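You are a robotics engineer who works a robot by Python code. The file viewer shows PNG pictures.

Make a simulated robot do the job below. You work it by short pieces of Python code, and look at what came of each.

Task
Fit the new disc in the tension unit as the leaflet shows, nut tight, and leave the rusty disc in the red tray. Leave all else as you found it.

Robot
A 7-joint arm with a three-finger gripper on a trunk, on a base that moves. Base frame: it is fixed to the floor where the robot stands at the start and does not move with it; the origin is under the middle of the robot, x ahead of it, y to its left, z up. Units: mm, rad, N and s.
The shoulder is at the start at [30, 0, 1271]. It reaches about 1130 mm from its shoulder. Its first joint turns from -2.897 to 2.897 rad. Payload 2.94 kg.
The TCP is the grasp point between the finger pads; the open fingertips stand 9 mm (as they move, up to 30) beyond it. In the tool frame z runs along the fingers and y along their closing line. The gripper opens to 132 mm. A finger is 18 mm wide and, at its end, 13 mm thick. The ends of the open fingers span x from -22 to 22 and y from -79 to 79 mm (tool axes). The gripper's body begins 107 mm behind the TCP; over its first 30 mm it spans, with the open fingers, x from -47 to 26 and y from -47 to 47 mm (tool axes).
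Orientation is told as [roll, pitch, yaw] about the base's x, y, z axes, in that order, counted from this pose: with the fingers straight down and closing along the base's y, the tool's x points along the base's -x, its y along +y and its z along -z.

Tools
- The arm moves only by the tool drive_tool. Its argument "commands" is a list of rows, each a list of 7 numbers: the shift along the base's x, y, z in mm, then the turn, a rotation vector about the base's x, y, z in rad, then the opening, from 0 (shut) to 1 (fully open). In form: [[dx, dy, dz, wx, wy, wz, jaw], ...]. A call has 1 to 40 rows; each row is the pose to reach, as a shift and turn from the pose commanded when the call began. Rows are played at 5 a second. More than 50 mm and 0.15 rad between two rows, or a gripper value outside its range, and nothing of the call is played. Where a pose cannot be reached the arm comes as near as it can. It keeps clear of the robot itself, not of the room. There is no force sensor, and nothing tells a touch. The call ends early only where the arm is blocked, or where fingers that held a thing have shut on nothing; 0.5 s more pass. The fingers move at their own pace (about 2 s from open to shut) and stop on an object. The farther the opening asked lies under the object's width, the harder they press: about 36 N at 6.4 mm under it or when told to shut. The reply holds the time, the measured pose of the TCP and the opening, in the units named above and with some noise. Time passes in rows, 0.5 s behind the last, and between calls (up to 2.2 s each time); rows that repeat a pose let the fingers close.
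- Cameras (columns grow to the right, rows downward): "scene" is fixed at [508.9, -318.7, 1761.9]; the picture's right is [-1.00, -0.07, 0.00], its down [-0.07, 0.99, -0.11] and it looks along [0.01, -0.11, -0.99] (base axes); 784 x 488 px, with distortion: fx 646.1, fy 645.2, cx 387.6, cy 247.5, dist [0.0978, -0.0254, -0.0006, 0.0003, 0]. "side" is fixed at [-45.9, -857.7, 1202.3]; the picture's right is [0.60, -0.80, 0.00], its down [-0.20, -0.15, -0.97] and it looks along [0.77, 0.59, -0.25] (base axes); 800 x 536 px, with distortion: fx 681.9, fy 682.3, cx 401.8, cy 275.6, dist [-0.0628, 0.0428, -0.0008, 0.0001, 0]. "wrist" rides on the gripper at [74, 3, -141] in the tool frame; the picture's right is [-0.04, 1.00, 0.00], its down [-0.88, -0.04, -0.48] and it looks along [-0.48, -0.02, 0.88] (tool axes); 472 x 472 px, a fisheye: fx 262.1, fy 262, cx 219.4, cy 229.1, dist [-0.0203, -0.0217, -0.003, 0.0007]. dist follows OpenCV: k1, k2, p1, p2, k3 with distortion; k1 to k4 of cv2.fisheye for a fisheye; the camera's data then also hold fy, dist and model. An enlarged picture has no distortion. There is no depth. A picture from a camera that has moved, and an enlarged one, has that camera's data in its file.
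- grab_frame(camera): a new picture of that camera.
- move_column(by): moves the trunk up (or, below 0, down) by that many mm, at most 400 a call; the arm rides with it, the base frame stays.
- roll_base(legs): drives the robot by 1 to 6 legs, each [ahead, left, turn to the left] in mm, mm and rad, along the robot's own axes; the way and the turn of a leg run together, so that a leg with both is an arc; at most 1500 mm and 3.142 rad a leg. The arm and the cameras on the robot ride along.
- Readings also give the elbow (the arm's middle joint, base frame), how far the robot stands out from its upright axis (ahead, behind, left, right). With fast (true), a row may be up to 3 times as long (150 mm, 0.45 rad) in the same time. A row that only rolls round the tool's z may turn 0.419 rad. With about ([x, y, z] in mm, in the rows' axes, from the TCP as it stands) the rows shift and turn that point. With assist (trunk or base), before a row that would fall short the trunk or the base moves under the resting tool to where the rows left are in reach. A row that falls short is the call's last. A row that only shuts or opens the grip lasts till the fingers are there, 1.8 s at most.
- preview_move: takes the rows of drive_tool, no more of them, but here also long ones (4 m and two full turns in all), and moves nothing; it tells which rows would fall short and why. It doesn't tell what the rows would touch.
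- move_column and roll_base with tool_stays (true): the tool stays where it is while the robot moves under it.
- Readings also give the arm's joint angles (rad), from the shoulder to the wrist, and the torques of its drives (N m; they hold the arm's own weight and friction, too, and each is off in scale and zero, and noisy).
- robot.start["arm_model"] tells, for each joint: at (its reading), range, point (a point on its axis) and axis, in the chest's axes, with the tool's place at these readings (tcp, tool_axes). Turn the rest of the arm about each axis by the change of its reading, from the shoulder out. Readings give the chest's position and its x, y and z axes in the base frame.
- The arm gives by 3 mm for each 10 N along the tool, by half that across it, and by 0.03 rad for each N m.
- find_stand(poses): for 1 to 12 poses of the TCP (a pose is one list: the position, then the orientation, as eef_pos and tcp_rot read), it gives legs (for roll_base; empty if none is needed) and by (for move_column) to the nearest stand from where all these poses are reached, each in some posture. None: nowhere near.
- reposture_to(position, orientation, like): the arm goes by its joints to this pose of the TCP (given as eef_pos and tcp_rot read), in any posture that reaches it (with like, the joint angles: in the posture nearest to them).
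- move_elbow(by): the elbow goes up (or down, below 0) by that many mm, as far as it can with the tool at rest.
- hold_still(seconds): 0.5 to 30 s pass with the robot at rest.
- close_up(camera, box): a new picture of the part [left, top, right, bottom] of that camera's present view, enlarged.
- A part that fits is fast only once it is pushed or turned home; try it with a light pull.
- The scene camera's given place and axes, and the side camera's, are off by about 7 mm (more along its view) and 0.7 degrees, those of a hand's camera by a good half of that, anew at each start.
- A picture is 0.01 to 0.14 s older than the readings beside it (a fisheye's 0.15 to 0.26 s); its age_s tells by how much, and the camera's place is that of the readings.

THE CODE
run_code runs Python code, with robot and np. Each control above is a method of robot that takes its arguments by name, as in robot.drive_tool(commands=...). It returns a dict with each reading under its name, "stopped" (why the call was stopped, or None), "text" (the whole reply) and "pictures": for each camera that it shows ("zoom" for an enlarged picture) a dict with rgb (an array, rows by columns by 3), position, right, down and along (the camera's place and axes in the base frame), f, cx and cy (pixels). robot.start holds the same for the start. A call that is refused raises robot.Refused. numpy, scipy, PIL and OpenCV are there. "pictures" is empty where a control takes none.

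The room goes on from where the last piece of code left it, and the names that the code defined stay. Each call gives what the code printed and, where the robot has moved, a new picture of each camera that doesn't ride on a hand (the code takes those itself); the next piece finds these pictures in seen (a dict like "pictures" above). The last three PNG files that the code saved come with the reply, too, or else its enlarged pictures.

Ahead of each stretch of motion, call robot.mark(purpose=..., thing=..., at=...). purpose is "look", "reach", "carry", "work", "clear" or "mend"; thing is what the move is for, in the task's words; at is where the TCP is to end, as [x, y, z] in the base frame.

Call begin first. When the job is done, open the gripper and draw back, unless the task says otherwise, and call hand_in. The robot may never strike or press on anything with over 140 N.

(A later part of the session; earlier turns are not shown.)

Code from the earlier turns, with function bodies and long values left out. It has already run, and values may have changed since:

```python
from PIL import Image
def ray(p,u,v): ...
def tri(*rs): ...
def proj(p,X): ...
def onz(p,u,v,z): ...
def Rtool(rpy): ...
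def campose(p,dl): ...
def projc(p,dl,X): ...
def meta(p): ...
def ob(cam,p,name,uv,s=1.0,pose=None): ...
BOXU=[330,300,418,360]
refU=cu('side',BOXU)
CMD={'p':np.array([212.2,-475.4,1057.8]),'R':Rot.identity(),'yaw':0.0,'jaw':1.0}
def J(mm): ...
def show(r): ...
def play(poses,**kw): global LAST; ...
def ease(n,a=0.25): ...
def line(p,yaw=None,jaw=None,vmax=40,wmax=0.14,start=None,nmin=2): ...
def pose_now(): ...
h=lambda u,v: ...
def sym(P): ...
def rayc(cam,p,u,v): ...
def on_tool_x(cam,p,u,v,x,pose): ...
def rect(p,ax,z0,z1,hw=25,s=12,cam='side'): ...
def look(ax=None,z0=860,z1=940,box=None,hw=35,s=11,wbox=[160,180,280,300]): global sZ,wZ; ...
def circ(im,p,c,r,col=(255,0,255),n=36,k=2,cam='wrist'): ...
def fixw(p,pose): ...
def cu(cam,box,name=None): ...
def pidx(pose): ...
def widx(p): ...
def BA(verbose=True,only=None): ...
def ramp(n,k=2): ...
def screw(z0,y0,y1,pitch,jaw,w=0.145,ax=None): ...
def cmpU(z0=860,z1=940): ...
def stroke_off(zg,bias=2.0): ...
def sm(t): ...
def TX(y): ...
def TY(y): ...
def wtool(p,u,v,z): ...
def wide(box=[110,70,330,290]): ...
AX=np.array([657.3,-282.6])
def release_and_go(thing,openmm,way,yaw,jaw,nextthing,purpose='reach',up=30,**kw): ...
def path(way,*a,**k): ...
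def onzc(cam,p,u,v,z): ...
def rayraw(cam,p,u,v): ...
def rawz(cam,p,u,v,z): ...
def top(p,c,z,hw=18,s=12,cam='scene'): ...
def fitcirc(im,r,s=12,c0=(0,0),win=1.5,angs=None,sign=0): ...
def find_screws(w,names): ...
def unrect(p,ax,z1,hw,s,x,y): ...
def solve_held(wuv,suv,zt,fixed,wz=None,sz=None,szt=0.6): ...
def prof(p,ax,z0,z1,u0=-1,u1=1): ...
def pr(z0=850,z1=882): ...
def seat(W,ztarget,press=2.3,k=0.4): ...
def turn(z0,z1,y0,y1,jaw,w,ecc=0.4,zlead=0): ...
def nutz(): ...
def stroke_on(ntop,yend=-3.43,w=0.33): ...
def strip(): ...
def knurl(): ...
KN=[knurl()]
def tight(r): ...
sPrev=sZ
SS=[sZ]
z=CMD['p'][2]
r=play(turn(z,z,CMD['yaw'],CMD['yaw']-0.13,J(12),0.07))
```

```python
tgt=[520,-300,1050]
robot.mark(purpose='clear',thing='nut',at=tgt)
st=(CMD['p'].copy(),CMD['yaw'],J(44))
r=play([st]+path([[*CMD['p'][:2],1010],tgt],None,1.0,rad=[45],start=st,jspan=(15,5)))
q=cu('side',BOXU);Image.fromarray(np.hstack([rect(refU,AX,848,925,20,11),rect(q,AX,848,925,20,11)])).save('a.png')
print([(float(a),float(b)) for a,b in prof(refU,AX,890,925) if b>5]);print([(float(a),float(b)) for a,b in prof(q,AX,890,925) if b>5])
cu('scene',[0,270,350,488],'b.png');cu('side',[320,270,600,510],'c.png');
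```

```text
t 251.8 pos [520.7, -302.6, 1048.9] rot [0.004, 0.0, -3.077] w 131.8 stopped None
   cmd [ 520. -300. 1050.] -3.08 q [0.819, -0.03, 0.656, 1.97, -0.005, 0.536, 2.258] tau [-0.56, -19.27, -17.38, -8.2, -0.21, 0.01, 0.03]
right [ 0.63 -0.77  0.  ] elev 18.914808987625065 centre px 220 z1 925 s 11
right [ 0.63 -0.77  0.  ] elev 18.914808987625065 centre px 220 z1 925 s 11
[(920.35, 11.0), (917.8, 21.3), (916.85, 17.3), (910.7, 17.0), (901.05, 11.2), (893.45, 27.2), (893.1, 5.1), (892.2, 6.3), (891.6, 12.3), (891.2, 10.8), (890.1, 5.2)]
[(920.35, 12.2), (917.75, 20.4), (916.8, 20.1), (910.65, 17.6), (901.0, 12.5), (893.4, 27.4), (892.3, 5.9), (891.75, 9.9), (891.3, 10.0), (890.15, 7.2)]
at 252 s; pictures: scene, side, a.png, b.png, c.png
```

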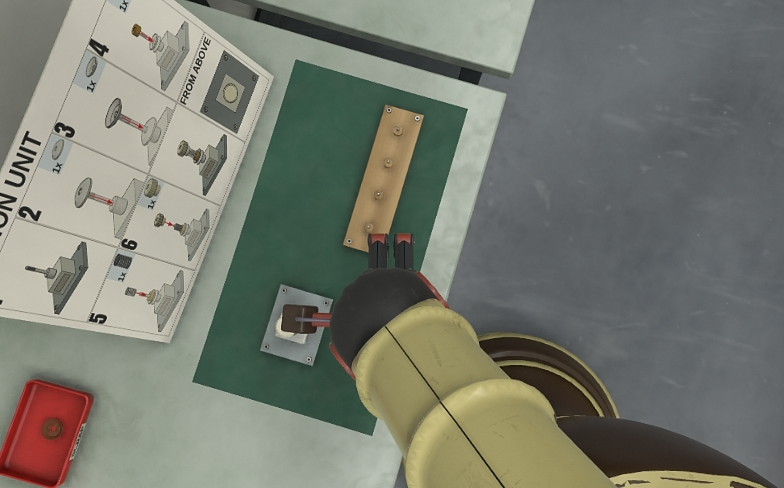

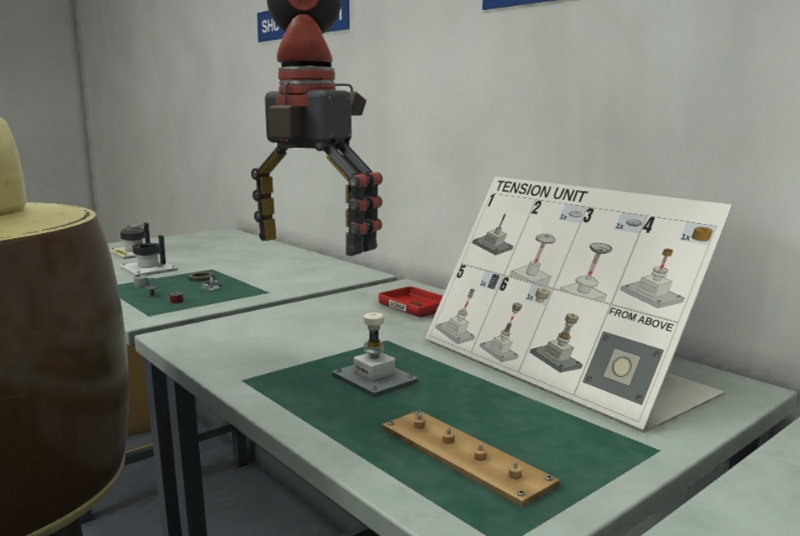

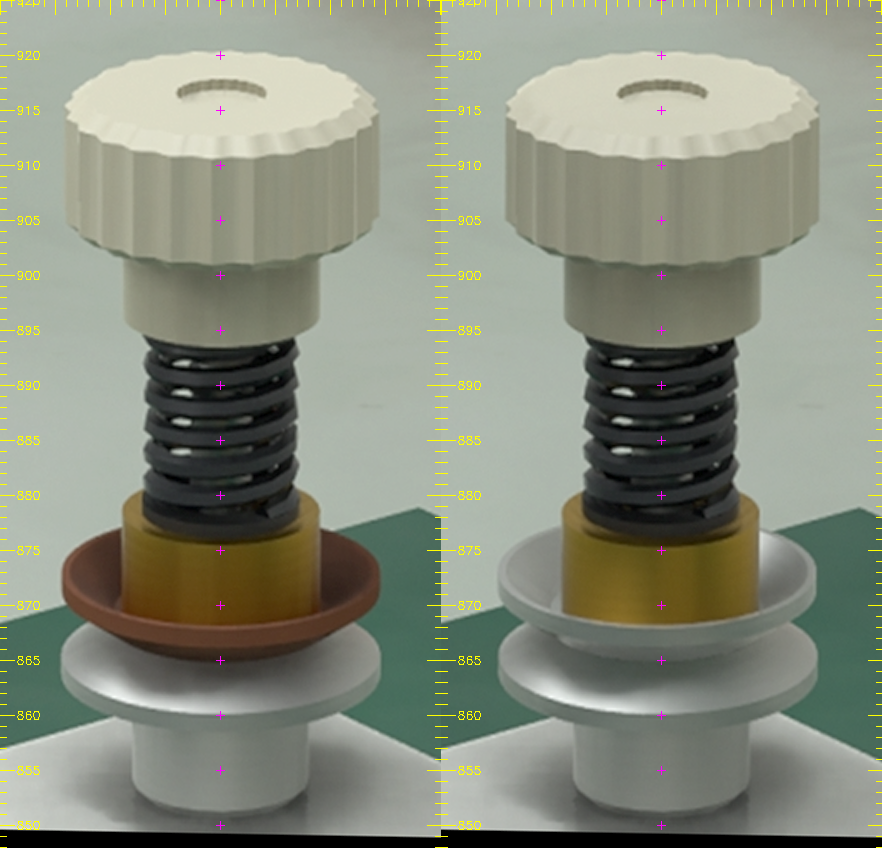

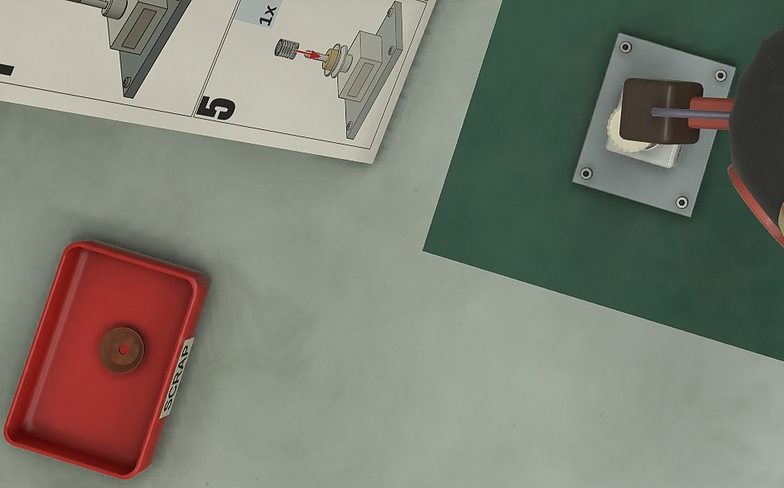

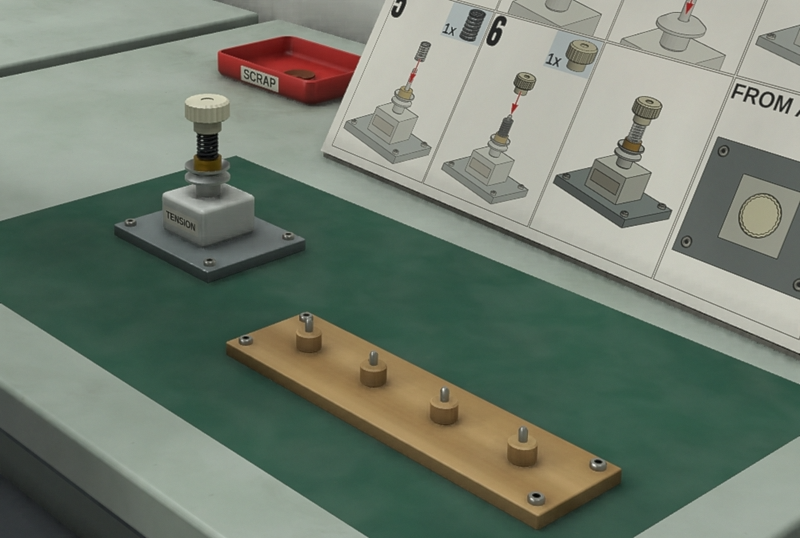

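Request:
hand_in()

```text
Handed in.
```

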